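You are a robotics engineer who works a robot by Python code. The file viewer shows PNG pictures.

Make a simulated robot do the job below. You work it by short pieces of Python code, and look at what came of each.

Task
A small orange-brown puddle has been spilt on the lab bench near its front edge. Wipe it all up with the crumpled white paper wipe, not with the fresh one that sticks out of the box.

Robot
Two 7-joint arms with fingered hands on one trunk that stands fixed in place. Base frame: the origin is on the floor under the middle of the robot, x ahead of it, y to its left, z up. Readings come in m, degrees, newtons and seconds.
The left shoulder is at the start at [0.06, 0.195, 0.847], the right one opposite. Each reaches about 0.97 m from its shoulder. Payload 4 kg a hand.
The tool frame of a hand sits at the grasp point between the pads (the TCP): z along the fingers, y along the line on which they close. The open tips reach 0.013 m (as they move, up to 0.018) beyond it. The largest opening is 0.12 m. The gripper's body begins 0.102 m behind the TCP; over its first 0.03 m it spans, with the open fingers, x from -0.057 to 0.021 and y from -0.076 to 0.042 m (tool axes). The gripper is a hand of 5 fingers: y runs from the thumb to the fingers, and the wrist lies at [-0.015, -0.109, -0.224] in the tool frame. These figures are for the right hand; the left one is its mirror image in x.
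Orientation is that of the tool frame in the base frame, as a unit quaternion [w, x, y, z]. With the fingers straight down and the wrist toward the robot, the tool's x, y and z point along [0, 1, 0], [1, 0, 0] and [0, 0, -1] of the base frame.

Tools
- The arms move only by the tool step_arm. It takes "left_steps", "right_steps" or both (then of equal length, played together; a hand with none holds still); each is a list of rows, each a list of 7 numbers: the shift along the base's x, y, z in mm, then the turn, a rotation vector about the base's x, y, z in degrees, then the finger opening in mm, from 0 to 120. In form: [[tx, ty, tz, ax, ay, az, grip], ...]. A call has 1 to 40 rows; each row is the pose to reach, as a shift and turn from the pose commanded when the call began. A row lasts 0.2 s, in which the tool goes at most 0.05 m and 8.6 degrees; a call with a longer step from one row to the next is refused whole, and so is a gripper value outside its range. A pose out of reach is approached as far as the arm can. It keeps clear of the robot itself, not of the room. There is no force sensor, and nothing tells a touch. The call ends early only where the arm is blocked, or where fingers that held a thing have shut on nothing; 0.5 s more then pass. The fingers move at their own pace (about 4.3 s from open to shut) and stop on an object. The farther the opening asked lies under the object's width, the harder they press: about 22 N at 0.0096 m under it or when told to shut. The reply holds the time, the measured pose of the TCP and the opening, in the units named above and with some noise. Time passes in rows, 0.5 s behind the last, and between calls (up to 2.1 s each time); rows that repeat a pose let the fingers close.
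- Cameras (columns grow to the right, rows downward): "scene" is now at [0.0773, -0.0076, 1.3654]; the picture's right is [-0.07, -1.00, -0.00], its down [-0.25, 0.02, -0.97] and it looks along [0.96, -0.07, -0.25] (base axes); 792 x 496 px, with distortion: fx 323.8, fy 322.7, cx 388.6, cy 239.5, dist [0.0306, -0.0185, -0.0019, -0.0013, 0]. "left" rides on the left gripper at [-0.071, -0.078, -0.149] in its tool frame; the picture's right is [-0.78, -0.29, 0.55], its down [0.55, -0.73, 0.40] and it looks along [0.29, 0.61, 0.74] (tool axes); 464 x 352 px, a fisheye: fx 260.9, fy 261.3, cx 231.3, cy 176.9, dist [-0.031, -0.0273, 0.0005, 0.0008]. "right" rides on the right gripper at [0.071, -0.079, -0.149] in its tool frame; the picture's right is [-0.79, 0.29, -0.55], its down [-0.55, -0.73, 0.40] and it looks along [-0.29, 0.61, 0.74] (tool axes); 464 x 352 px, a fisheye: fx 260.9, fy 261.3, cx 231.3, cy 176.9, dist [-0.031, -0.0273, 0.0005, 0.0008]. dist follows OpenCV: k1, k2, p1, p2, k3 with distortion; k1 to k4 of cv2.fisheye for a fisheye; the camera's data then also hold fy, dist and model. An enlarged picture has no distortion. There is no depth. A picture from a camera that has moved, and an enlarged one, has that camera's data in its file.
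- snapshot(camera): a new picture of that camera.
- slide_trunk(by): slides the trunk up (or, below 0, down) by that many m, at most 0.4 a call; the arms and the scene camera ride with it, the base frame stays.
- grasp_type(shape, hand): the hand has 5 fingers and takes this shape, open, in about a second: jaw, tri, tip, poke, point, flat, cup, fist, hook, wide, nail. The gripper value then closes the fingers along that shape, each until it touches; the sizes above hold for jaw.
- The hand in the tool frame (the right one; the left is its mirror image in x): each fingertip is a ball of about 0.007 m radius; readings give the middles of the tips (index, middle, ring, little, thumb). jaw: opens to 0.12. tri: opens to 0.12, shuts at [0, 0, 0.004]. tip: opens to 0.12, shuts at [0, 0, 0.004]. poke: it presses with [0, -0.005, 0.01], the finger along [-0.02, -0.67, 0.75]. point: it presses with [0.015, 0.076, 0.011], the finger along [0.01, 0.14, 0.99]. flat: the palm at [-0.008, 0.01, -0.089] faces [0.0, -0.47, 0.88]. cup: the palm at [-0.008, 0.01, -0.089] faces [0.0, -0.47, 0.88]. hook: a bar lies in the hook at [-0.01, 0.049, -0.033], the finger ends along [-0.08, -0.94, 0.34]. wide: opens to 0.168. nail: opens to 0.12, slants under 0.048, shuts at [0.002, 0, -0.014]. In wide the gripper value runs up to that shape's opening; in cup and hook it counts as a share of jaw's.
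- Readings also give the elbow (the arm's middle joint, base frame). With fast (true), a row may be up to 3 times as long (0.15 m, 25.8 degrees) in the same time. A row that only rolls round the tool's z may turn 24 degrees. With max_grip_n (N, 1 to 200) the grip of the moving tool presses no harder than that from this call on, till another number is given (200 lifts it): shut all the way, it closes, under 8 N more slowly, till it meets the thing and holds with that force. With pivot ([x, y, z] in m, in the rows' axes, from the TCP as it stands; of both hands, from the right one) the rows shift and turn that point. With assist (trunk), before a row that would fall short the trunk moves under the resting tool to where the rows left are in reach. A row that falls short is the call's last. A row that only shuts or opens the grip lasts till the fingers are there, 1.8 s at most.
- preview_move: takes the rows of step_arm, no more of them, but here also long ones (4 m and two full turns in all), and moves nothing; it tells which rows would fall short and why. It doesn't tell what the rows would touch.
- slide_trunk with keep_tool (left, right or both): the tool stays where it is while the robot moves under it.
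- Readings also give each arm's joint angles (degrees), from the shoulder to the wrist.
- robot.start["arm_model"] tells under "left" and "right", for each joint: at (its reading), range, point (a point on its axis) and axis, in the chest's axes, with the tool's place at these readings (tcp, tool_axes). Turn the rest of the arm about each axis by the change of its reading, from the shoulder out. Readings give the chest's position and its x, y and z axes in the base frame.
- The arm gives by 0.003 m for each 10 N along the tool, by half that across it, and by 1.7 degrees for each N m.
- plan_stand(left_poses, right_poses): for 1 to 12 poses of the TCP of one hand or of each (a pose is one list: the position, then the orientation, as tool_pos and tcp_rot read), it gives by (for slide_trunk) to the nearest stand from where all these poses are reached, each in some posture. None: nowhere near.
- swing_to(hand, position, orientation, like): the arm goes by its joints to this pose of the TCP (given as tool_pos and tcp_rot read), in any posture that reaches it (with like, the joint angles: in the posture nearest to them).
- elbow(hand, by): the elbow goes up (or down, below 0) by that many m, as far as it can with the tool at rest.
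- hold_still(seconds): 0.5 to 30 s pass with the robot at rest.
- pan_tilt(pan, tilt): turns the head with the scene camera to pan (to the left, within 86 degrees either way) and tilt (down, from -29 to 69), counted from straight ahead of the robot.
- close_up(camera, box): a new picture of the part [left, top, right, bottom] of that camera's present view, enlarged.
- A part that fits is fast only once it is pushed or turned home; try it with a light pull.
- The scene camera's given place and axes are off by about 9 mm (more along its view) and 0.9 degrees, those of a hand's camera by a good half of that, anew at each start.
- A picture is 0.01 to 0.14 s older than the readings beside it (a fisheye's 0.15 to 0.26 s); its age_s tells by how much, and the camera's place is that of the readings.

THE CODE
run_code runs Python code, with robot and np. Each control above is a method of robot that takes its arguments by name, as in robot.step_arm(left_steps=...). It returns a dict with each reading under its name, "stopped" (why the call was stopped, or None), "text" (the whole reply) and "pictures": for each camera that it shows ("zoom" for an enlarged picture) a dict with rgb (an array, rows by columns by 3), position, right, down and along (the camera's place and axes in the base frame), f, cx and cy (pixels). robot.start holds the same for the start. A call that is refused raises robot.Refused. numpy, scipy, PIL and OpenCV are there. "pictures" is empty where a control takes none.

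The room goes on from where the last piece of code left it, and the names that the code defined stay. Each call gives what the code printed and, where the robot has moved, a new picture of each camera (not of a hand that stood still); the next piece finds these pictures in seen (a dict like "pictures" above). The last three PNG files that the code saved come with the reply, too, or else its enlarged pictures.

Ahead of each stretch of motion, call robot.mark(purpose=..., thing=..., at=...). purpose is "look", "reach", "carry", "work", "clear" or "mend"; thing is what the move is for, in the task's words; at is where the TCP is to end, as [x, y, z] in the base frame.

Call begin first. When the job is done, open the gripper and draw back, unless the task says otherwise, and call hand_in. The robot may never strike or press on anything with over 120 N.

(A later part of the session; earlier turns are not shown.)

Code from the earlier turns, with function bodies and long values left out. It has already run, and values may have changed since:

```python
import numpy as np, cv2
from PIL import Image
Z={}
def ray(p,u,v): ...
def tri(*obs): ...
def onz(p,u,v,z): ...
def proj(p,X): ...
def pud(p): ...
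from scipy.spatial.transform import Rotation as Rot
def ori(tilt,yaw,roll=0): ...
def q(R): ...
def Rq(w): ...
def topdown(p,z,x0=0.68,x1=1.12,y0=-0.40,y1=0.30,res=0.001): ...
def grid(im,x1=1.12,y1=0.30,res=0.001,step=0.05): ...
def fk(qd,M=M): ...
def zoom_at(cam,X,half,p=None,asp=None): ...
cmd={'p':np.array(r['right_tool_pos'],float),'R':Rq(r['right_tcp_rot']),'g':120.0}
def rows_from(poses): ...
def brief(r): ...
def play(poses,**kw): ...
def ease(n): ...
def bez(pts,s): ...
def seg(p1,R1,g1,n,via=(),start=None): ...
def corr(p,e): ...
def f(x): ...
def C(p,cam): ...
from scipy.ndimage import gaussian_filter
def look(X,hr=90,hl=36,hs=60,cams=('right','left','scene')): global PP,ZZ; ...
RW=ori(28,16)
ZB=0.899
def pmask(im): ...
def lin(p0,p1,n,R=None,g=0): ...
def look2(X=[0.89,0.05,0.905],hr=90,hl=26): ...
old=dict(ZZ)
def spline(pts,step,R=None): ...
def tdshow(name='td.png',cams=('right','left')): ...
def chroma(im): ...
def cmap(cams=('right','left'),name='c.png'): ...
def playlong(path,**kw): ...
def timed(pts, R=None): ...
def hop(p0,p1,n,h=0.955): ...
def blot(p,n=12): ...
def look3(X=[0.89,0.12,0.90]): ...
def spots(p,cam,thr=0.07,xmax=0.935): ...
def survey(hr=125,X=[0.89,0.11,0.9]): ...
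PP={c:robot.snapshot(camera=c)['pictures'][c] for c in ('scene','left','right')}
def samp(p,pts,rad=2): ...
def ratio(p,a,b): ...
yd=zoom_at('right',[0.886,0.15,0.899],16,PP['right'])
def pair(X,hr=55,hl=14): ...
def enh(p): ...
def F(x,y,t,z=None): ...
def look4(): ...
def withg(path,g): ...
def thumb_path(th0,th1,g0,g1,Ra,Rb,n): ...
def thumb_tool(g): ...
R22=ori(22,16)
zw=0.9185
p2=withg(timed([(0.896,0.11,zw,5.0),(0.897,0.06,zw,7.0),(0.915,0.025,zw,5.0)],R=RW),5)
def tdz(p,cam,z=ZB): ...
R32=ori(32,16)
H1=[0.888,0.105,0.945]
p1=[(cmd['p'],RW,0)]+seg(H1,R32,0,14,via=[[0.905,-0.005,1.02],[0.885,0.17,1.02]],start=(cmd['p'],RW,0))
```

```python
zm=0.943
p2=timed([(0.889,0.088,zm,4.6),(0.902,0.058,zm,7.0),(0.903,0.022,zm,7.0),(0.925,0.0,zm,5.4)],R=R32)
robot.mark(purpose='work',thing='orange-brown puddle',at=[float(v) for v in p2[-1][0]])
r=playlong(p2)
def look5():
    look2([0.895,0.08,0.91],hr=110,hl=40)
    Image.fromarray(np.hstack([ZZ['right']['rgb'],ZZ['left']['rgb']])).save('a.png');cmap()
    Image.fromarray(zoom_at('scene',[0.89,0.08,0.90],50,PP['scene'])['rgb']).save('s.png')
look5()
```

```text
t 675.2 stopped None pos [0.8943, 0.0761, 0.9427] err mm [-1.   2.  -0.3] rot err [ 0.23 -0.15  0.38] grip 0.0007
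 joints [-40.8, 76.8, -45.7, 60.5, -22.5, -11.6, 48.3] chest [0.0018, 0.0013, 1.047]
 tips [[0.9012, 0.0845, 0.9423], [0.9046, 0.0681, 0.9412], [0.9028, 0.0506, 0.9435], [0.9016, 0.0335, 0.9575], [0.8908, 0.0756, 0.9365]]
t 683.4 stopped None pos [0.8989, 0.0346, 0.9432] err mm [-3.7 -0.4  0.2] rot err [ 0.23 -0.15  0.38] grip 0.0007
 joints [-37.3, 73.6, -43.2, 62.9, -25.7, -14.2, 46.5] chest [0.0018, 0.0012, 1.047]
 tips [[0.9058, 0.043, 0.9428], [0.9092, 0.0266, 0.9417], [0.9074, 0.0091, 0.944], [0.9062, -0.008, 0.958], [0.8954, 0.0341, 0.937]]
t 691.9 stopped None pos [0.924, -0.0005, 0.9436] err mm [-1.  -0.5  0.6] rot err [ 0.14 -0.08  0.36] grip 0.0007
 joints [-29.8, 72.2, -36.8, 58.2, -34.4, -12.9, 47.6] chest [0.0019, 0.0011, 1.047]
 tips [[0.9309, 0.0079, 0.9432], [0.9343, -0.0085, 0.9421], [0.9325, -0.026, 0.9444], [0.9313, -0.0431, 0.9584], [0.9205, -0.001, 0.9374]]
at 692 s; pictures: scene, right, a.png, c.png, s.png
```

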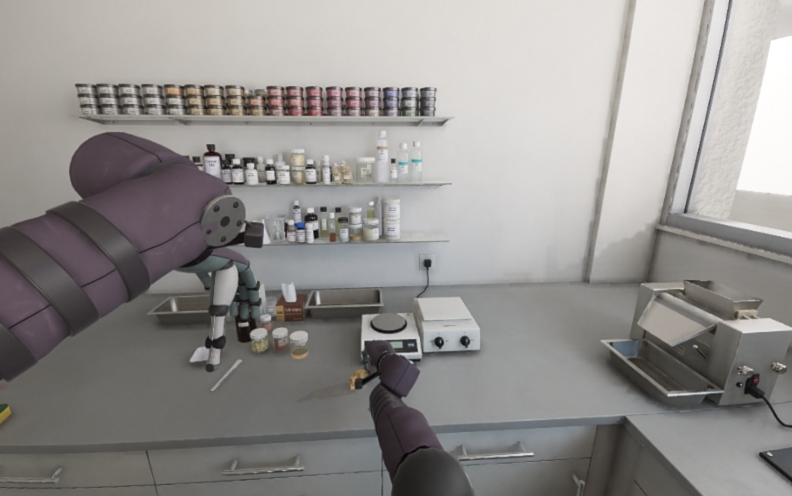

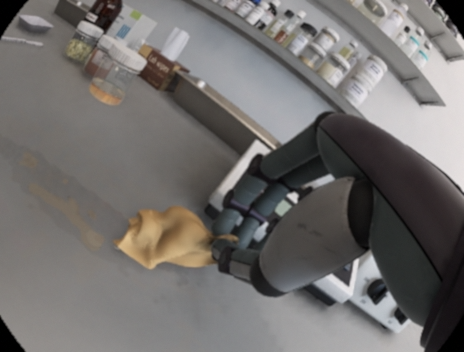

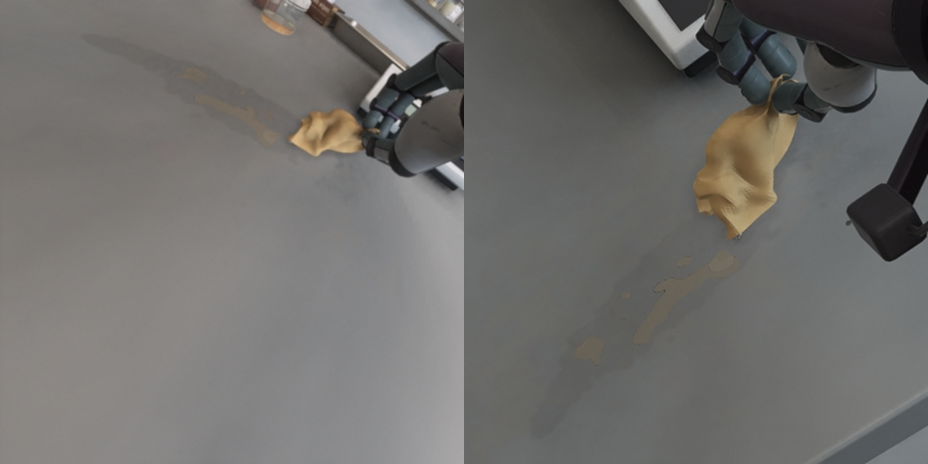

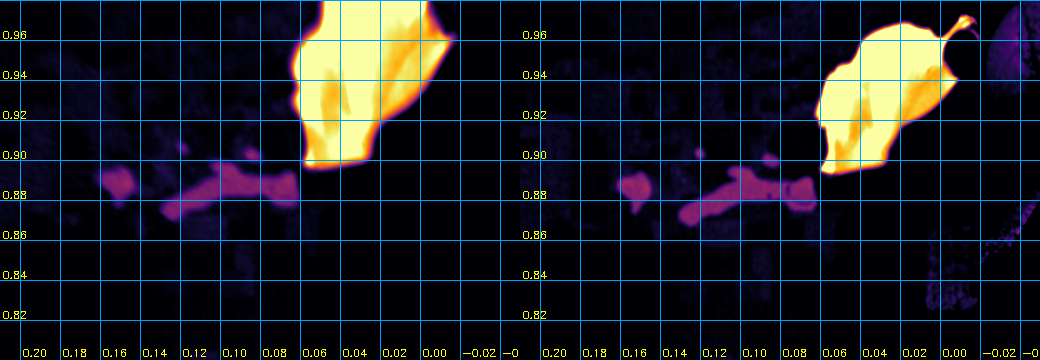

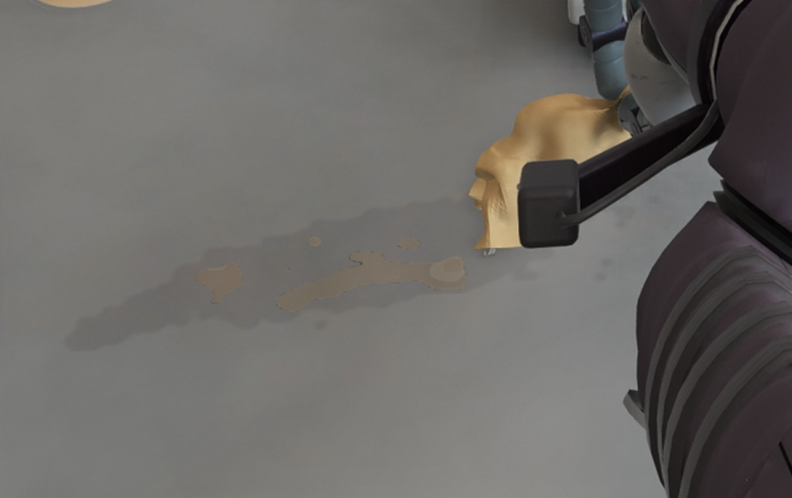

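```python
def mop(track,first):
    robot.mark(purpose='work',thing='orange-brown puddle',at=list(track[-1][:3]))
    p0=cmd['p']
    p1=seg(first,R32,0,14,via=[[p0[0]-0.005,p0[1]+0.015,1.02],[first[0]-0.003,first[1]+0.06,1.02]])
    assert 'every row' in robot.preview_move(right_steps=rows_from(p1))['text']
    r=play(p1)
    return playlong(timed(track,R=R32))
r=mop([(0.903,0.104,zm,3.0),(0.893,0.083,zm,5.0),(0.906,0.058,zm,6.4),(0.904,0.026,zm,7.0),(0.915,0.0,zm,5.0),(0.905,-0.005,0.995,2.6),(0.895,-0.05,1.0,1.4)],[0.906,0.112,zm])
look5()
```

```text
t 695.1 stopped None pos [0.9053, 0.1137, 0.9451] err mm [-0.7  1.7  2.1] rot err [ 0.14 -0.08  0.36] grip 0.0007
 joints [-39.2, 81.1, -44.5, 50.4, -26.4, -5.5, 53.2] chest [0.0018, 0.0014, 1.047]
 tips [[0.9122, 0.1221, 0.9447], [0.9156, 0.1057, 0.9436], [0.9138, 0.0882, 0.9459], [0.9126, 0.0711, 0.9599], [0.9018, 0.1132, 0.9389]]
t 703.1 stopped None pos [0.8916, 0.0845, 0.9434] err mm [-1.5 -0.2  0.4] rot err [ 0.08 -0.17  0.34] grip 0.0007
 joints [-42.5, 78.7, -49.7, 60.8, -25.6, -12.6, 55.5] chest [0.0018, 0.0014, 1.0464]
 tips [[0.8985, 0.0929, 0.943], [0.9019, 0.0765, 0.9419], [0.9001, 0.059, 0.9443], [0.8989, 0.0419, 0.9583], [0.8881, 0.084, 0.9372]]
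t 710.9 stopped None pos [0.9025, 0.0555, 0.9418] err mm [-3.4  0.9 -1.2] rot err [ 0.03 -0.1   0.17] grip 0.0007
 joints [-38.9, 76.9, -47.2, 60.4, -28.8, -13.7, 54.6] chest [0.0018, 0.0013, 1.0464]
 tips [[0.9094, 0.0639, 0.9414], [0.9128, 0.0474, 0.9403], [0.9109, 0.0299, 0.9427], [0.9096, 0.0129, 0.9567], [0.899, 0.055, 0.9356]]
t 718.8 stopped None pos [0.9045, 0.0208, 0.9431] err mm [-1.6  2.6  0.1] rot err [ 0.03 -0.1   0.17] grip 0.0007
 joints [-36.9, 73.9, -46.1, 63.9, -30.5, -16.8, 52.9] chest [0.0018, 0.0012, 1.0464]
 tips [[0.9114, 0.0292, 0.9427], [0.9148, 0.0127, 0.9416], [0.9129, -0.0048, 0.944], [0.9116, -0.0218, 0.958], [0.901, 0.0203, 0.9369]]
t 727.0 stopped None pos [0.894, -0.0507, 1.0003] err mm [-1.  -0.7  0.3] rot err [ 0.03 -0.1   0.17] grip 0.0007
 joints [-33.6, 61.4, -42.1, 72.4, -42.5, -19.1, 53.8] chest [0.0018, 0.001, 1.0471]
 tips [[0.9009, -0.0423, 0.9999], [0.9043, -0.0588, 0.9988], [0.9024, -0.0763, 1.0012], [0.9011, -0.0933, 1.0152], [0.8905, -0.0512, 0.9941]]
at 727 s; pictures: scene, right, a.png, c.png, s.png
```

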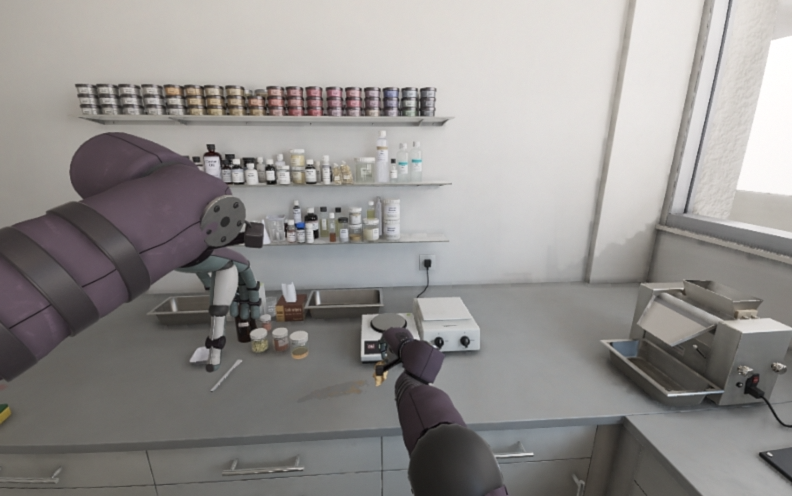

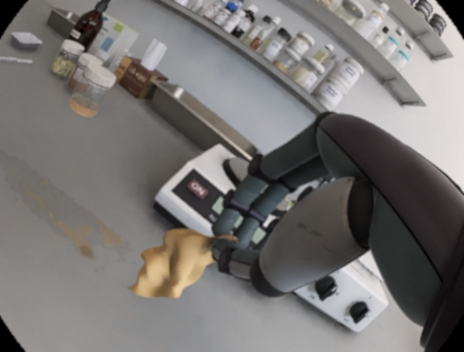

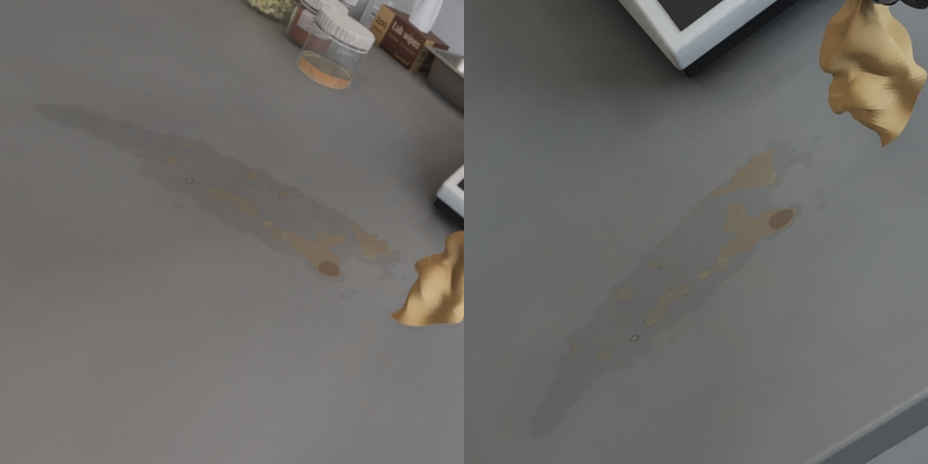

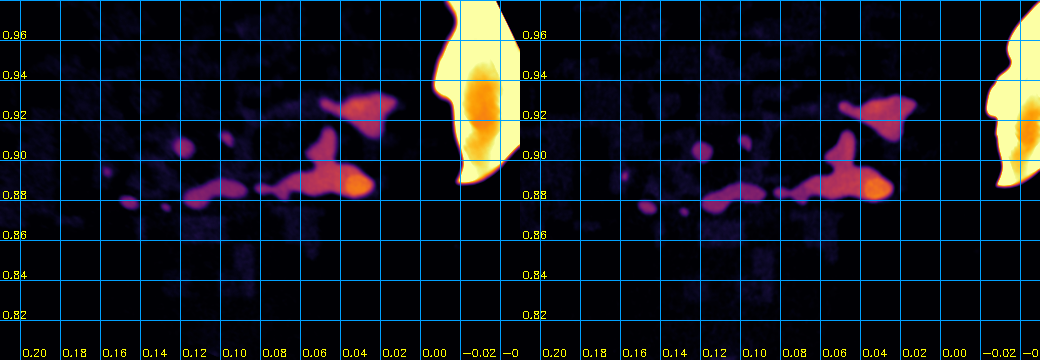

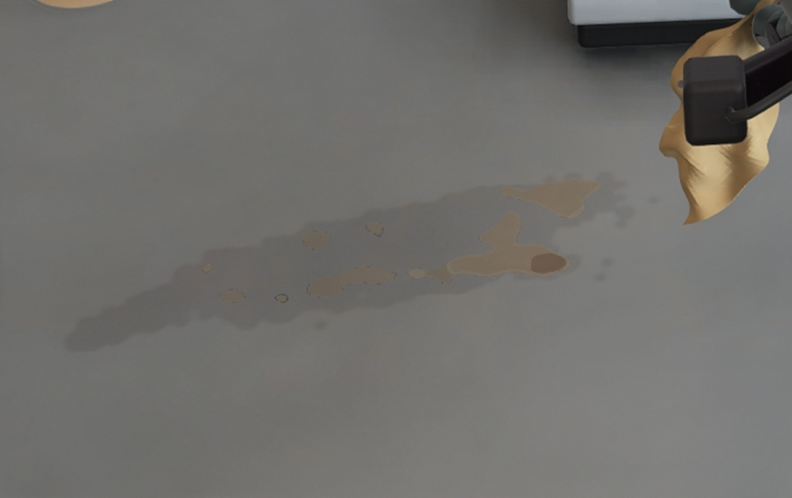

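```python
zs_=zoom_at('scene',[0.89,0.08,0.90],50,PP['scene'])
T_,e=tri((C(ZZ['right'],'r'),392,316),(C(ZZ['left'],'l'),421,147));print(T_,e,T_-np.array(r['right_tool_pos']))
print(onz(C(ZZ['left'],'l'),317,218,0.899),onz(C(ZZ['right'],'r'),329,269,0.899))
za=zoom_at('left',[0.90,0.04,0.899],12,PP['left']);zb=zoom_at('right',[0.90,0.04,0.899],35,PP['right'])
Image.fromarray(np.hstack([za['rgb'],zb['rgb']])).save('a.png')
zc=zoom_at('scene',[0.90,0.04,0.899],22,PP['scene']);Image.fromarray(zc['rgb']).save('b.png')
```

```text
[ 0.8599 -0.0205  0.9339] [1.1, 1.1] [-0.0341  0.0302 -0.0664]
[0.8859 0.0314 0.899 ] [0.8874 0.0309 0.899 ]
at 727 s; pictures: a.png, b.png
```

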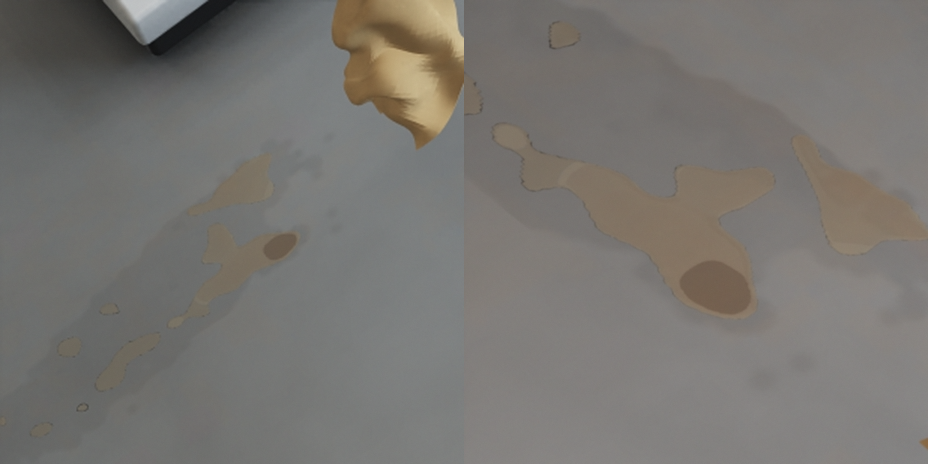

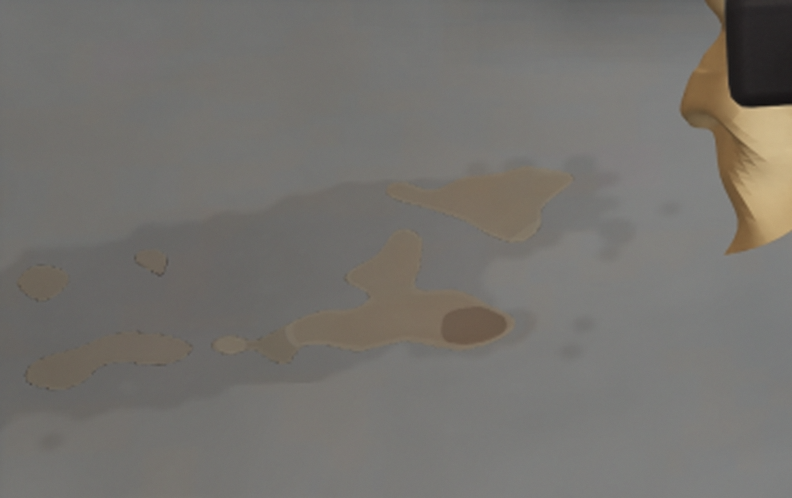

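```python
import os
fs=sorted(f for f in os.listdir('.') if f.endswith('zoom.png'));print([f[:3] for f in fs if 70<=int(f[:3])<=125])
def rr(p,a,b,rad=3):
    A_,B_=samp(p,[a,b],rad);x=(A_/B_)**2.2;return A_,B_,x.round(2),'tauB-R %.2f'%np.log(x[0]/x[2])
print('now body/bench',rr(zb,(252,288),(200,370)));print('now thin/bench',rr(zb,(190,225),(200,370)));print('now pale',rr(zb,(100,36),(30,260)));print('now grey',rr(zb,(150,90),(300,40)))
print('t255 body',rr(yd,(210,240),(60,400)),'\n thin',rr(yd,(280,358),(60,400)))
print('t36 body',rr(old['right'],(85,142),(85,200)))
print('orig',rr(Z['r2'],(166,244),(166,290)))
```

```text
[]
now body/bench (array([115.,  96.,  80.]), array([133., 131., 129.]), array([0.73, 0.5 , 0.35]), 'tauB-R 0.73')
now thin/bench (array([131., 115.,  98.]), array([133., 131., 129.]), array([0.97, 0.75, 0.55]), 'tauB-R 0.57')
now pale (array([117., 107.,  93.]), array([128., 124., 119.]), array([0.82, 0.72, 0.58]), 'tauB-R 0.34')
now grey (array([115., 112., 110.]), array([122., 119., 117.]), array([0.88, 0.88, 0.87]), 'tauB-R 0.01')
t255 body (array([111.,  88.,  70.]), array([118., 113., 109.]), array([0.87, 0.58, 0.38]), 'tauB-R 0.84') 
 thin (array([118., 104.,  88.]), array([118., 113., 109.]), array([1.  , 0.83, 0.62]), 'tauB-R 0.47')
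t36 body (array([128., 104.,  83.]), array([126., 123., 119.]), array([1.04, 0.69, 0.45]), 'tauB-R 0.83')
orig (array([169., 119.,  78.]), array([152., 149., 148.]), array([1.26, 0.61, 0.24]), 'tauB-R 1.64')
at 727 s; pictures: none, as the robot has not moved
```

```python
K1=[0.924,0.000,0.958]
robot.mark(purpose='work',thing='orange-brown puddle',at=K1)
r=play(seg(K1,R32,0,9,via=[[K1[0],K1[1],0.995]]))
X=[0.897,0.042,0.902]
a0,b0=pair(X,hr=42,hl=12)
r=robot.hold_still(seconds=30)
a1,b1=pair(X,hr=42,hl=12)
Image.fromarray(np.hstack([a0['rgb'],a1['rgb']])).save('a.png');Image.fromarray(np.hstack([b0['rgb'],b1['rgb']])).save('b.png')
```

```text
t 729.5 stopped None pos [0.9231, 0.0002, 0.9591] err mm [-0.9  0.2  1.1] rot err [ 0.03 -0.1   0.17] grip 0.0007
 joints [-31.8, 72.3, -42.3, 59.4, -40.5, -15.1, 58.0] chest [0.0019, 0.0006, 1.0481]
 tips [[0.93, 0.0086, 0.9587], [0.9334, -0.0079, 0.9576], [0.9315, -0.0254, 0.96], [0.9302, -0.0424, 0.974], [0.9196, -0.0003, 0.9529]]
at 759 s; pictures: scene, right, a.png, b.png
```

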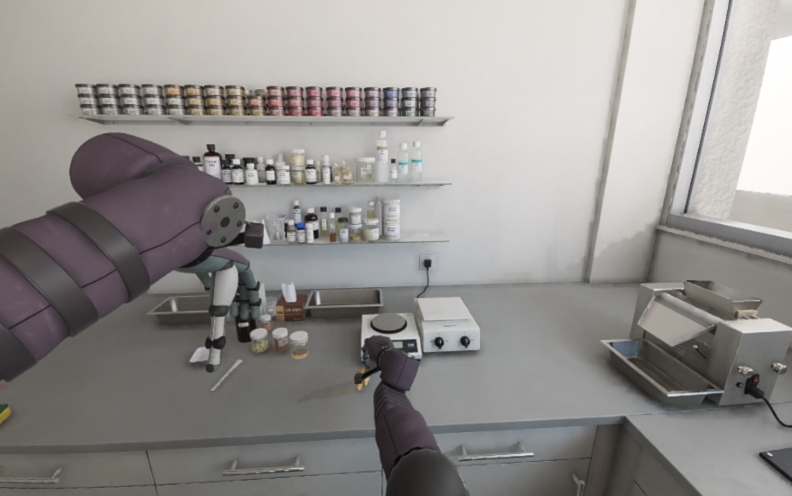

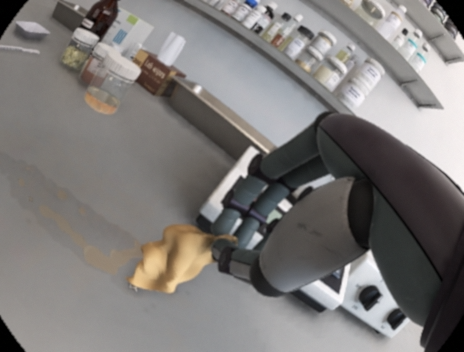

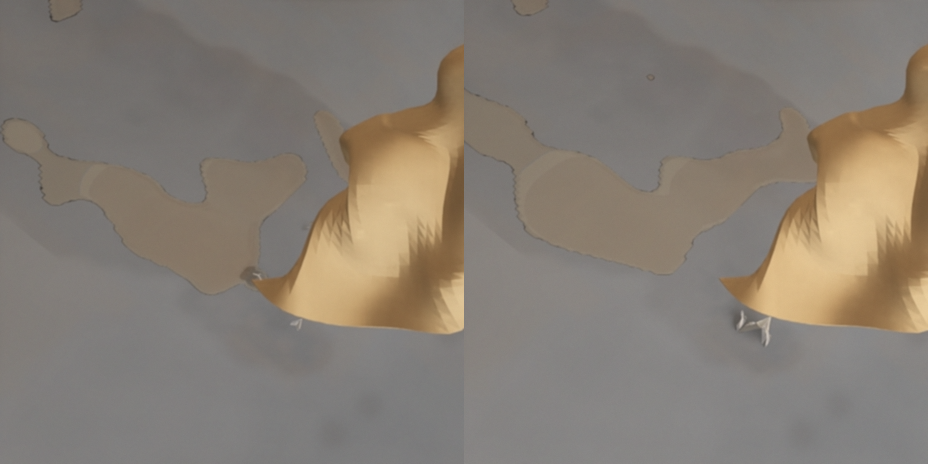

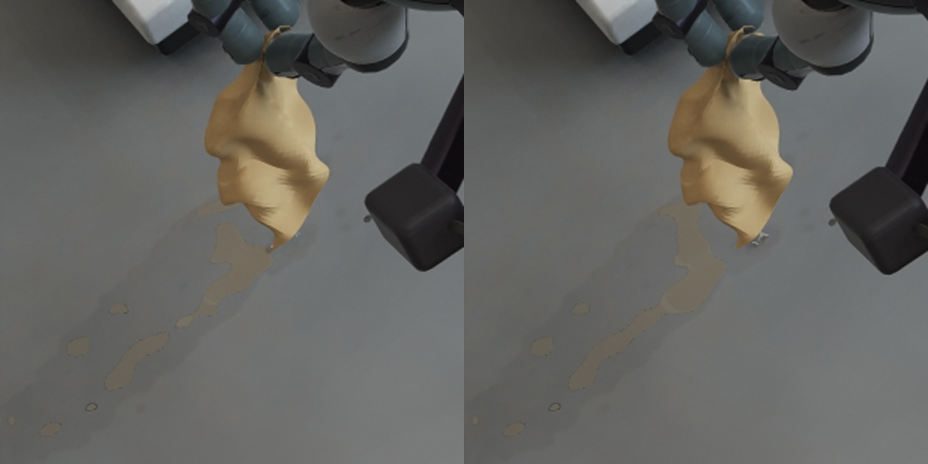

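```python
print('a0',rr(a0,(180,235),(120,330)),'\na1',rr(a1,(150,225),(100,330)),'\na1 far',rr(a1,(30,125),(20,300)))
def T(x,y,t,z=0.957): return (x+0.038,y-0.033,z,t)
p2=timed([T(0.888,0.048,4.0),T(0.887,0.062,4.0),T(0.904,0.050,4.0)],R=R32)
print(robot.preview_move(right_steps=rows_from(p2[::5]))['text'])
robot.mark(purpose='work',thing='orange-brown puddle',at=[float(v) for v in p2[-1][0]])
r=playlong(p2)
a2,b2=pair([0.897,0.055,0.902],hr=60,hl=18)
Image.fromarray(np.hstack([a2['rgb'],b2['rgb']])).save('a.png')
Image.fromarray(zoom_at('scene',[0.89,0.08,0.90],45)['rgb']).save('s.png')
```

```text
a0 (array([132., 117., 101.]), array([128., 126., 125.]), array([1.07, 0.85, 0.63]), 'tauB-R 0.54') 
a1 (array([138., 124., 109.]), array([133., 131., 130.]), array([1.08, 0.89, 0.68]), 'tauB-R 0.47') 
a1 far (array([129., 118., 104.]), array([134., 130., 125.]), array([0.92, 0.81, 0.67]), 'tauB-R 0.32')
every row is in reach
right fingertips at the last pose, as now bent (base frame): [[0.942, 0.03, 0.957], [0.946, 0.013, 0.956], [0.943, -0.004, 0.958], [0.942, -0.021, 0.972], [0.931, 0.021, 0.951]]
t 766.0 stopped None pos [0.924, 0.0246, 0.9575] err mm [-1.5  0.8  0.5] rot err [ 0.03 -0.1   0.17] grip 0.0007
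 joints [-32.3, 74.2, -41.4, 56.2, -40.1, -12.3, 58.3] chest [0.0019, 0.0007, 1.0481]
 tips [[0.9309, 0.033, 0.9571], [0.9343, 0.0165, 0.956], [0.9324, -0.001, 0.9584], [0.9311, -0.018, 0.9724], [0.9205, 0.0241, 0.9513]]
t 772.3 stopped None pos [0.9387, 0.0169, 0.9567] err mm [-3.3 -0.1 -0.3] rot err [ 0.03 -0.1   0.17] grip 0.0007
 joints [-27.2, 74.6, -35.1, 50.4, -48.1, -9.3, 60.5] chest [0.0019, 0.0006, 1.0481]
 tips [[0.9456, 0.0253, 0.9563], [0.949, 0.0088, 0.9552], [0.9471, -0.0087, 0.9576], [0.9458, -0.0257, 0.9716], [0.9352, 0.0164, 0.9505]]
at 772 s; pictures: scene, right, a.png, s.png
```

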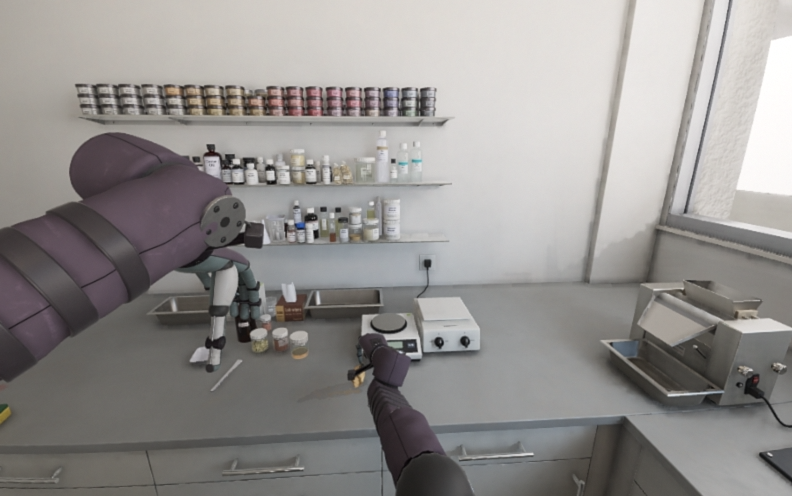

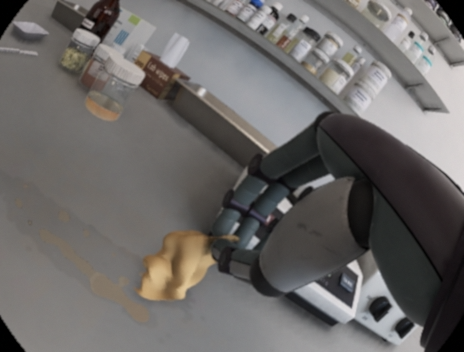

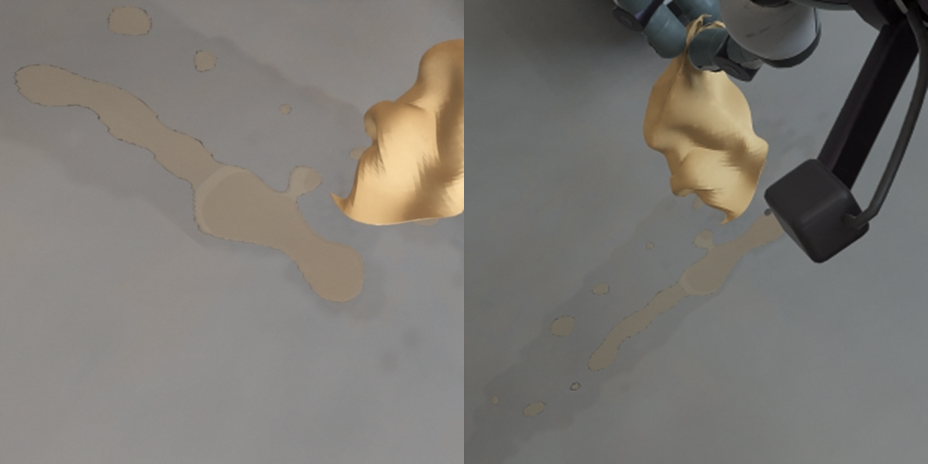

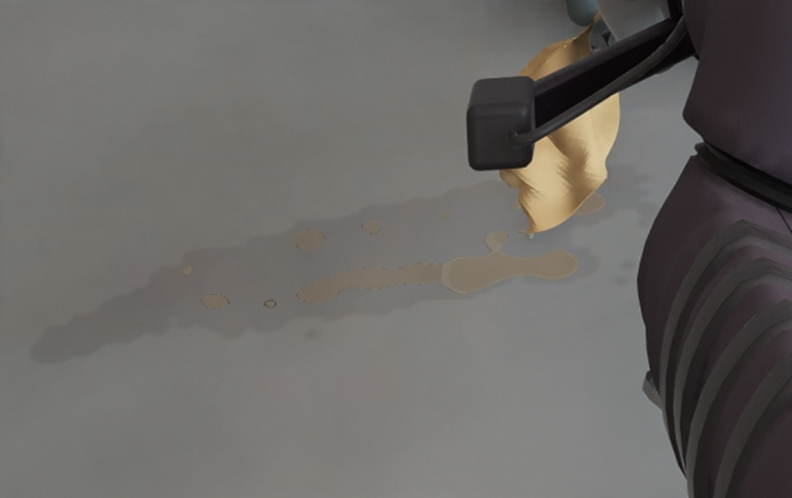

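```python
def total(p,cam,y0=0.0):
    im=topdown(C(p,cam),ZB,0.85,0.945,y0,0.21,0.0005).astype(float);im=gaussian_filter(im,(0.7,0.7,0))
    t=2.2*np.log((im[...,0]+1)/(im[...,2]+1));ok=im.sum(2)>60
    I,J=np.mgrid[:t.shape[0],:t.shape[1]];A_=np.stack([np.ones(t.shape),I/100,J/100],-1);m=ok&(t<np.percentile(t[ok],75))
    t=t-A_@np.linalg.lstsq(A_[m],t[m],rcond=None)[0];m=ok&(t>0.17)
    return dict(area=round(m.sum()*0.0025,1),sum=round(t[m].sum()*0.0025,2),over=round(np.clip(t[m]-0.28,0,9).sum()*0.0025,2))
print('t727',total(ZZ['left'],'l'),total(ZZ['right'],'r'))
p2=timed([(0.922,0.012,0.975,1.4),(0.915,0.015,0.958,1.4),(0.912,0.010,0.947,2.0)],R=R32)
robot.mark(purpose='work',thing='orange-brown puddle',at=[float(v) for v in p2[-1][0]])
r=play(p2)
a2,b2=pair([0.897,0.055,0.902],hr=60,hl=18)
Image.fromarray(np.hstack([a2['rgb'],b2['rgb']])).save('a.png')
```

```text
t727 {'area': np.float64(18.5), 'sum': np.float64(7.41), 'over': np.float64(2.39)} {'area': np.float64(18.5), 'sum': np.float64(7.34), 'over': np.float64(2.35)}
t 777.2 stopped None pos [0.909, 0.0108, 0.9474] err mm [-3.   0.8  0.4] rot err [ 0.03 -0.1   0.17] grip 0.0007
 joints [-35.0, 73.3, -44.6, 62.6, -33.0, -16.4, 53.4] chest [0.0019, 0.0006, 1.0481]
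 tips [[0.9159, 0.0192, 0.947], [0.9193, 0.0027, 0.9459], [0.9174, -0.0148, 0.9483], [0.9161, -0.0318, 0.9623], [0.9055, 0.0103, 0.9412]]
at 777 s; pictures: scene, right, a.png
```

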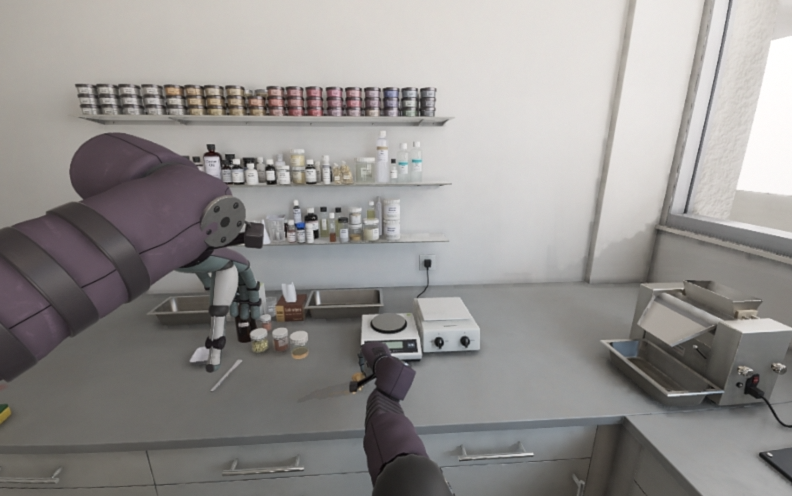

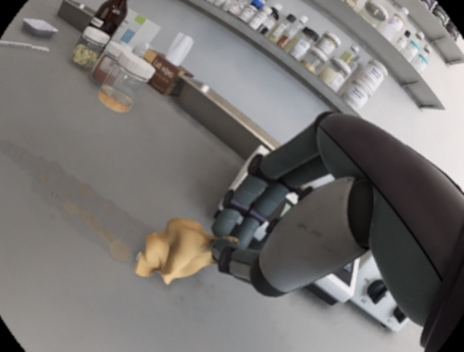

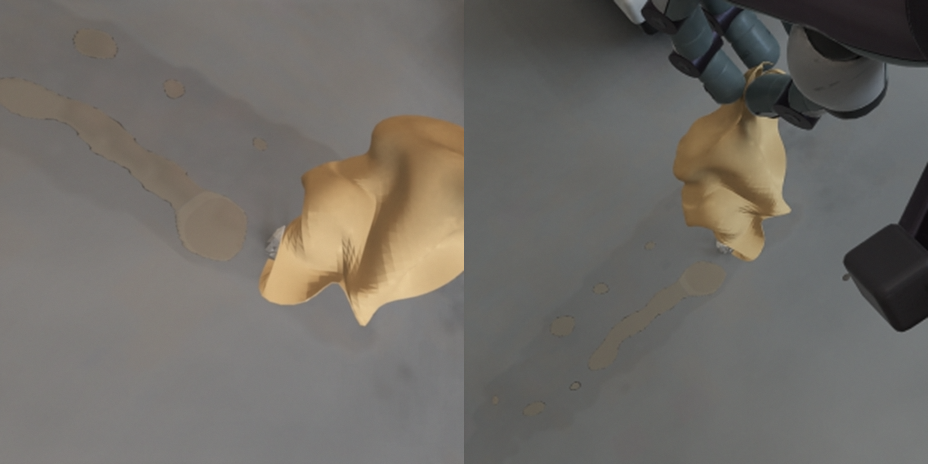

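```python
for i in range(3): robot.hold_still(seconds=30)
a3,b3=pair([0.897,0.055,0.902],hr=60,hl=18)
robot.mark(purpose='carry',thing='crumpled white paper wipe',at=[0.91,-0.27,0.935])
r=play(seg([0.895,-0.06,0.995],R32,0,12,via=[[0.918,0.012,0.99],[0.915,0.01,1.0]]))
look5()
print(total(ZZ['left'],'l'),total(ZZ['right'],'r'))
```

```text
t 869.9 stopped None pos [0.8927, -0.0588, 0.994] err mm [-2.3  1.2 -1. ] rot err [ 0.05 -0.02  0.35] grip 0.0007
 joints [-33.3, 61.5, -42.9, 73.3, -42.2, -20.5, 53.6] chest [0.0025, 0.0004, 1.0469]
 tips [[0.8996, -0.0504, 0.9936], [0.903, -0.0668, 0.9925], [0.9012, -0.0843, 0.9948], [0.9, -0.1014, 1.0089], [0.8892, -0.0593, 0.9878]]
{'area': np.float64(20.9), 'sum': np.float64(8.05), 'over': np.float64(2.38)} {'area': np.float64(21.2), 'sum': np.float64(7.98), 'over': np.float64(2.26)}
at 870 s; pictures: scene, right, a.png, c.png, s.png
```

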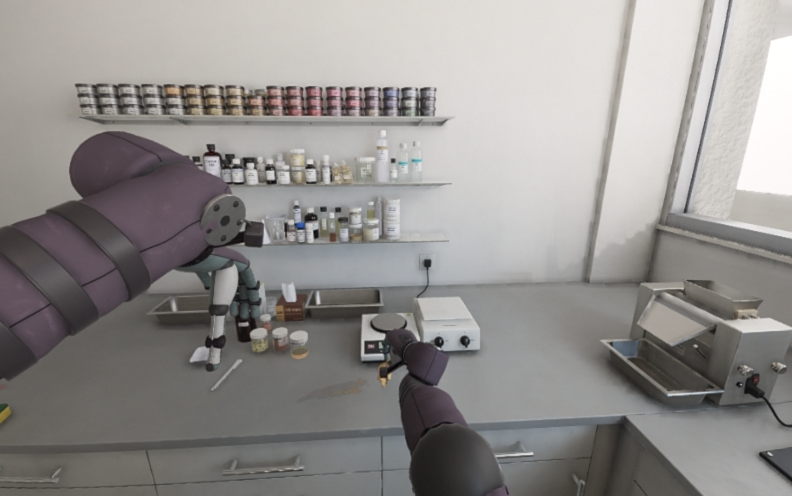

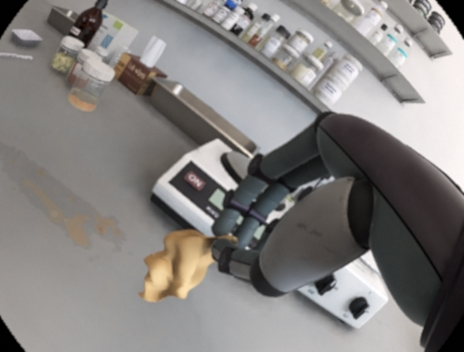

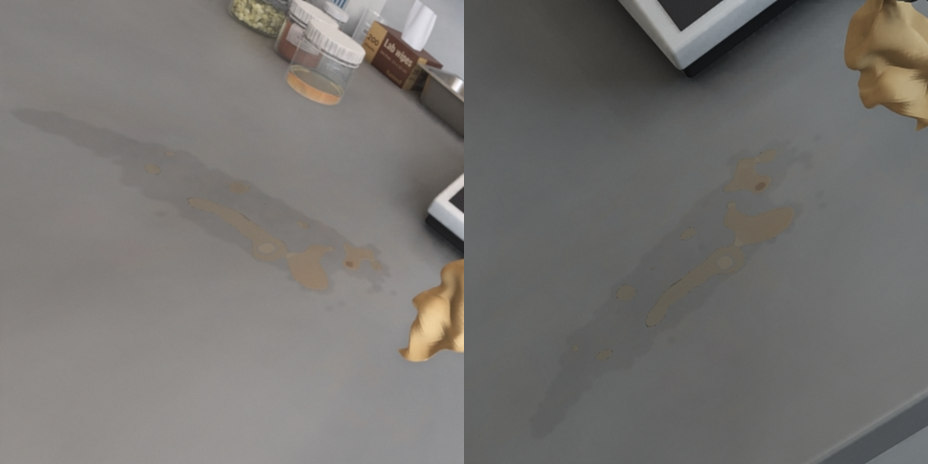

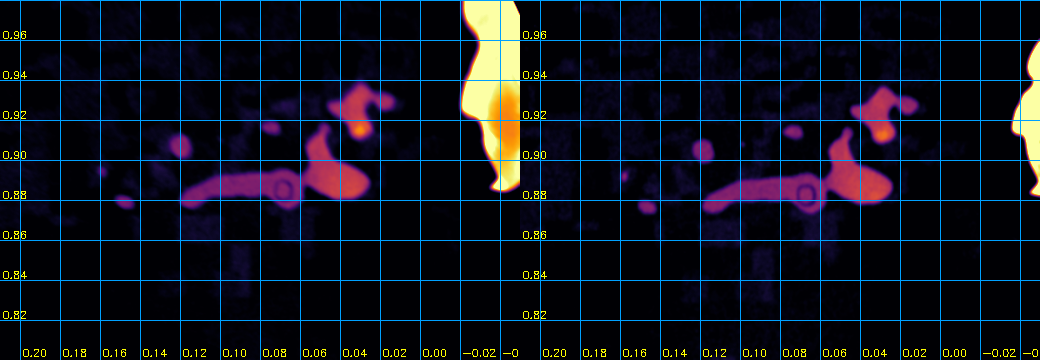

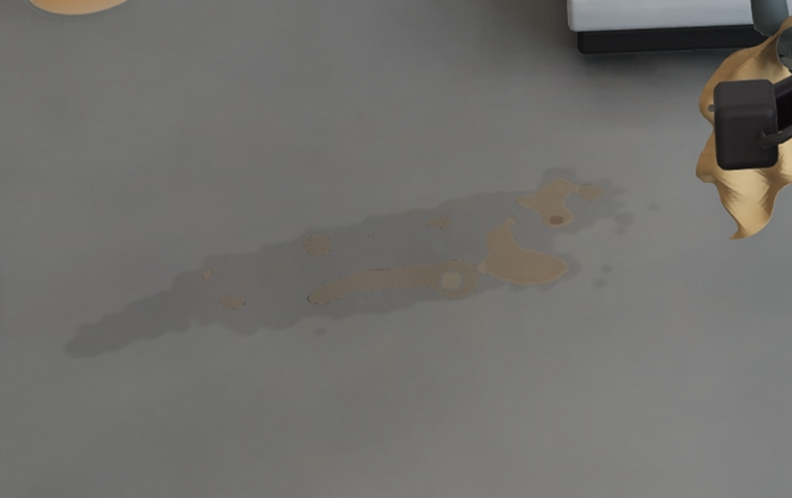

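```python
K1=[0.885,0.121,0.915]
p1=seg([0.835,0.118,0.968],RW,0,11,via=[[0.85,0.08,1.005]])
p1=[(bez([cmd['p'],[0.84,0.10,1.02],[0.80,0.125,0.96],[0.85,0.121,0.925],K1],s),Rot.from_rotvec((RW*R32.inv()).as_rotvec()*s)*R32,0) for s in ease(22)]
print(np.array([p[0] for p in p1]).round(3).tolist(),robot.preview_move(right_steps=rows_from(p1))['text'][:30])
robot.mark(purpose='work',thing='orange-brown puddle',at=K1)
r=play(p1,max_grip_n=12)
look([0.875,0.12,0.905],hr=80,hl=24,hs=45,cams=('right','left'))
```

```text
[[0.894, -0.057, 0.995], [0.891, -0.047, 0.997], [0.885, -0.033, 0.999], [0.878, -0.014, 1.0], [0.87, 0.007, 1.0], [0.861, 0.028, 0.999], [0.852, 0.049, 0.996], [0.845, 0.068, 0.991], [0.839, 0.084, 0.984], [0.835, 0.096, 0.975], [0.834, 0.106, 0.966], [0.835, 0.113, 0.956], [0.84, 0.117, 0.947], [0.846, 0.119, 0.939], [0.853, 0.12, 0.932], [0.86, 0.121, 0.926], [0.867, 0.121, 0.922], [0.874, 0.121, 0.919], [0.879, 0.121, 0.917], [0.882, 0.121, 0.916], [0.884, 0.121, 0.915], [0.885, 0.121, 0.915]] every row is in reach
right fi
t 874.8 stopped None pos [0.8832, 0.1212, 0.9152] err mm [-1.8  0.2  0.2] rot err [-0.04 -0.2   0.07] grip 0.0
 joints [-41.4, 80.7, -43.5, 55.0, -27.1, -4.7, 53.8] chest [0.0023, 0.0009, 1.0469]
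 tips [[0.8901, 0.1295, 0.9142], [0.8909, 0.1124, 0.9131], [0.8917, 0.0956, 0.916], [0.8913, 0.0789, 0.9305], [0.8794, 0.1199, 0.9096]]
at 875 s; pictures: scene, right, 557_zoom.png, 558_zoom.png
```

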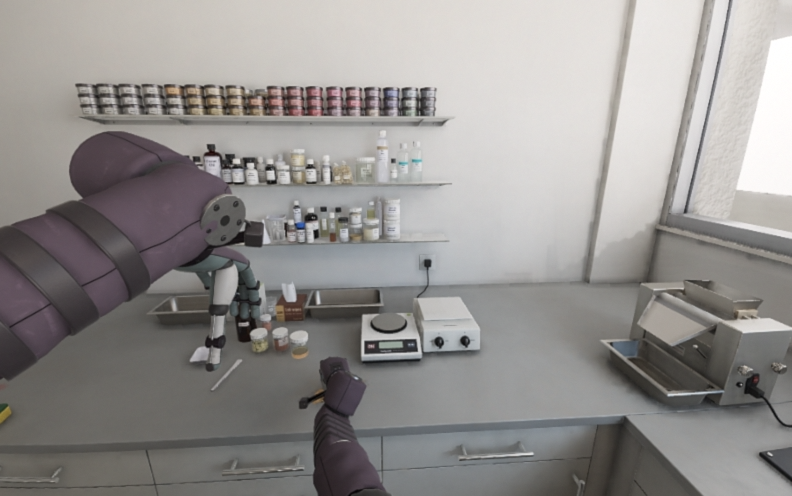

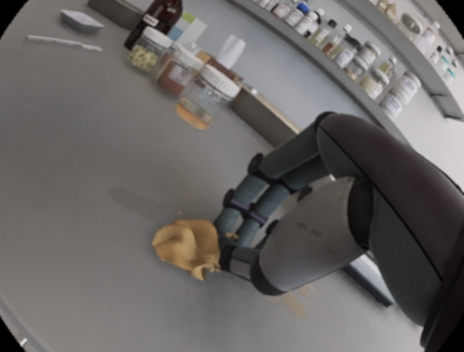

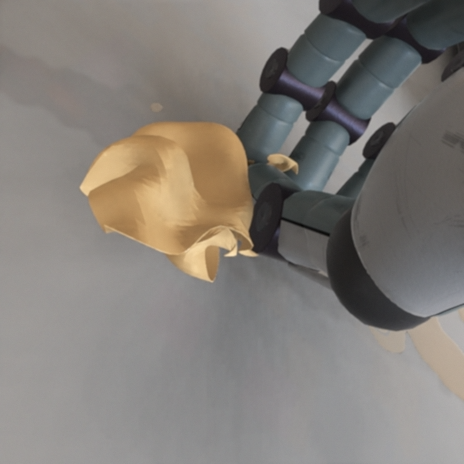

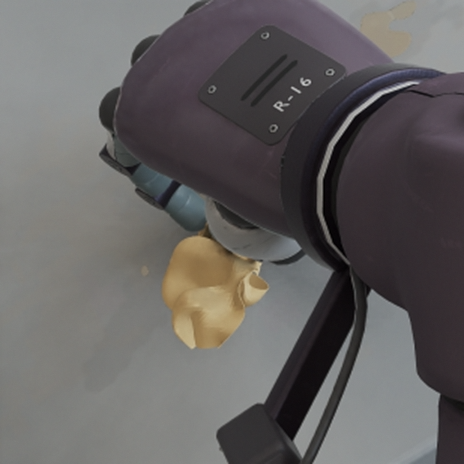

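```python
zp=0.9095
p2=timed([(0.886,0.116,zp,1.2),(0.892,0.092,zp,2.8),(0.892,0.06,zp,3.6),(0.897,0.03,zp,3.6)])
robot.mark(purpose='work',thing='orange-brown puddle',at=[float(v) for v in p2[-1][0]])
r=playlong(p2)
look5()
```

```text
t 880.7 stopped None pos [0.89, 0.0799, 0.9149] err mm [-2.   2.2  5.4] rot err [ 0.3  -0.49  0.23] grip 0.0
 joints [-38.7, 77.7, -42.2, 58.9, -28.0, -8.8, 51.2] chest [0.0023, 0.001, 1.0464]
 tips [[0.8976, 0.0884, 0.9148], [0.8978, 0.0711, 0.9128], [0.8985, 0.0544, 0.9156], [0.8981, 0.0375, 0.93], [0.8872, 0.08, 0.9093]]
t 886.4 stopped None pos [0.8952, 0.0341, 0.9145] err mm [-1.8  4.1  5. ] rot err [ 0.3  -0.67  0.31] grip 0.0
 joints [-36.0, 74.7, -42.3, 63.2, -32.3, -13.4, 52.3] chest [0.0008, -0.0, 1.0454]
 tips [[0.9028, 0.0426, 0.9145], [0.903, 0.0253, 0.9124], [0.9038, 0.0086, 0.9153], [0.9033, -0.0083, 0.9296], [0.8924, 0.0342, 0.9089]]
at 886 s; pictures: scene, right, a.png, c.png, s.png
```

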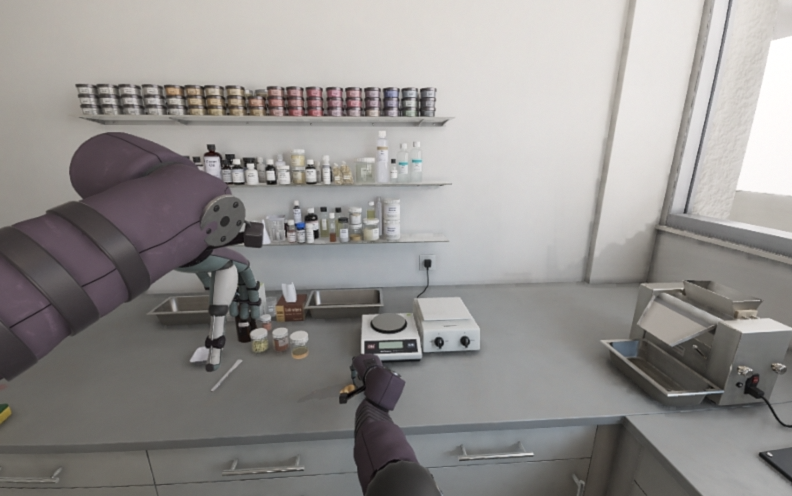

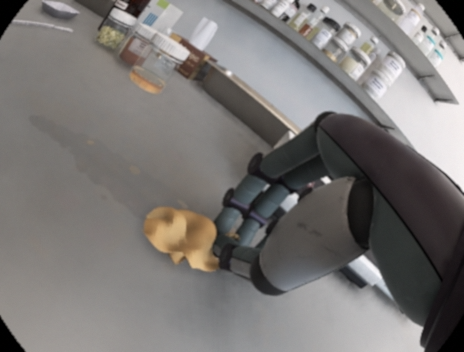

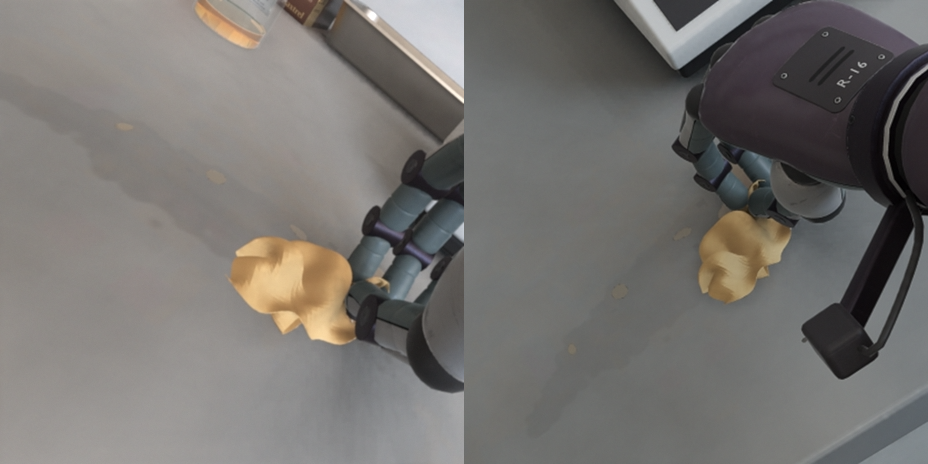

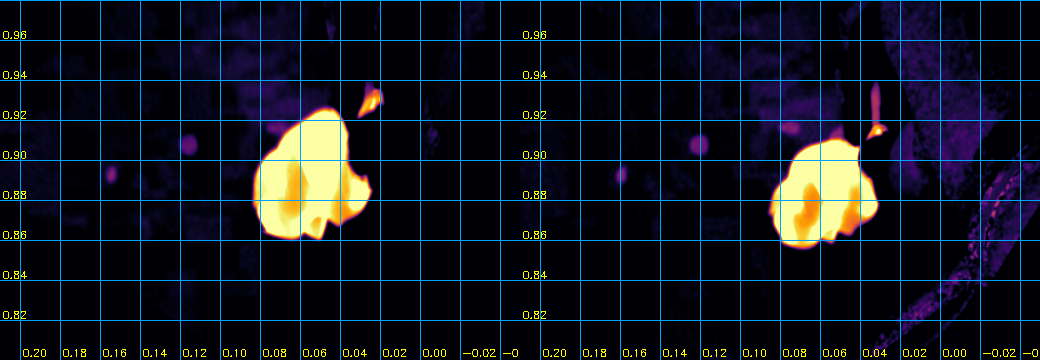

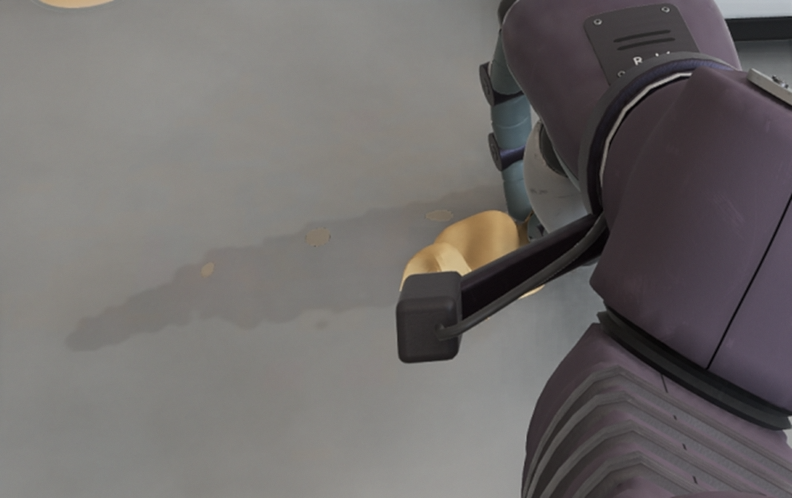

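```python
R34=ori(34,16)
def Pp(x,y,t,z=None): return (x+0.006,y-0.003,z or zp,t)
p2=timed([Pp(0.892,0.017,1.6),Pp(0.910,0.012,2.0),Pp(0.932,0.014,2.4),Pp(0.937,0.034,2.2),Pp(0.926,0.051,2.2),Pp(0.914,0.070,2.4),Pp(0.903,0.056,2.2),Pp(0.914,0.031,3.0),Pp(0.916,0.030,3.0,0.917)],R=R34)
rv=(R34*RW.inv()).as_rotvec()
p2=[(p,Rot.from_rotvec(rv*min(1,(i+1)/20))*RW,g) for i,(p,R,g) in enumerate(p2)]
print(robot.preview_move(right_steps=rows_from(p2[::4]))['text'][:30])
robot.mark(purpose='work',thing='orange-brown puddle',at=[float(v) for v in p2[-1][0]])
r=playlong(p2)
robot.hold_still(seconds=5)
robot.mark(purpose='carry',thing='crumpled white paper wipe',at=[0.91,-0.27,0.935])
r=play(seg([0.895,-0.06,0.995],R32,0,12,via=[[0.925,0.02,0.99],[0.92,0.015,1.0]]))
look5()
print(total(ZZ['left'],'l'),total(ZZ['right'],'r'))
```

```text
every row is in reach
right fi
t 893.8 stopped None pos [0.9401, 0.017, 0.9147] err mm [-1.1 -1.   5.2] rot err [ 0.13 -0.21  0.35] grip 0.0
 joints [-29.0, 81.4, -43.0, 49.1, -29.7, -14.0, 51.4] chest [0.0008, -0.0004, 1.0454]
 tips [[0.9477, 0.0255, 0.9156], [0.948, 0.0083, 0.9131], [0.9486, -0.0085, 0.9156], [0.9469, -0.0257, 0.9294], [0.9379, 0.0165, 0.909]]
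t 901.1 stopped None pos [0.9097, 0.063, 0.9139] err mm [-2.8  1.8  4.4] rot err [ 0.22 -0.28  0.37] grip 0.0
 joints [-38.8, 83.6, -51.8, 56.6, -18.9, -16.3, 51.8] chest [0.0016, 0.0009, 1.0471]
 tips [[0.9173, 0.0715, 0.9148], [0.9177, 0.0543, 0.9123], [0.9182, 0.0375, 0.9147], [0.9165, 0.0202, 0.9285], [0.9081, 0.0619, 0.9099]]
t 908.6 stopped None pos [0.9201, 0.0264, 0.9166] err mm [-1.9 -0.6 -0.4] rot err [0.18 0.03 0.39] grip 0.0
 joints [-34.9, 80.6, -48.6, 57.0, -24.3, -17.6, 51.6] chest [0.002, 0.0007, 1.0471]
 tips [[0.9272, 0.036, 0.9169], [0.928, 0.0177, 0.915], [0.9286, 0.0009, 0.9174], [0.9269, -0.0164, 0.9312], [0.918, 0.0256, 0.9111]]
t 916.4 stopped None pos [0.8941, -0.0586, 0.9951] err mm [-0.9  1.4  0.1] rot err [0.21 0.18 0.31] grip 0.0
 joints [-32.5, 61.0, -41.3, 72.7, -42.6, -19.4, 53.0] chest [0.0013, -0.0002, 1.0463]
 tips [[0.9012, -0.049, 0.995], [0.902, -0.0673, 0.9933], [0.9026, -0.0841, 0.9958], [0.9014, -0.1012, 1.0099], [0.8918, -0.0594, 0.9897]]
{'area': np.float64(19.5), 'sum': np.float64(7.85), 'over': np.float64(2.52)} {'area': np.float64(19.7), 'sum': np.float64(7.93), 'over': np.float64(2.59)}
at 916 s; pictures: scene, right, a.png, c.png, s.png
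```

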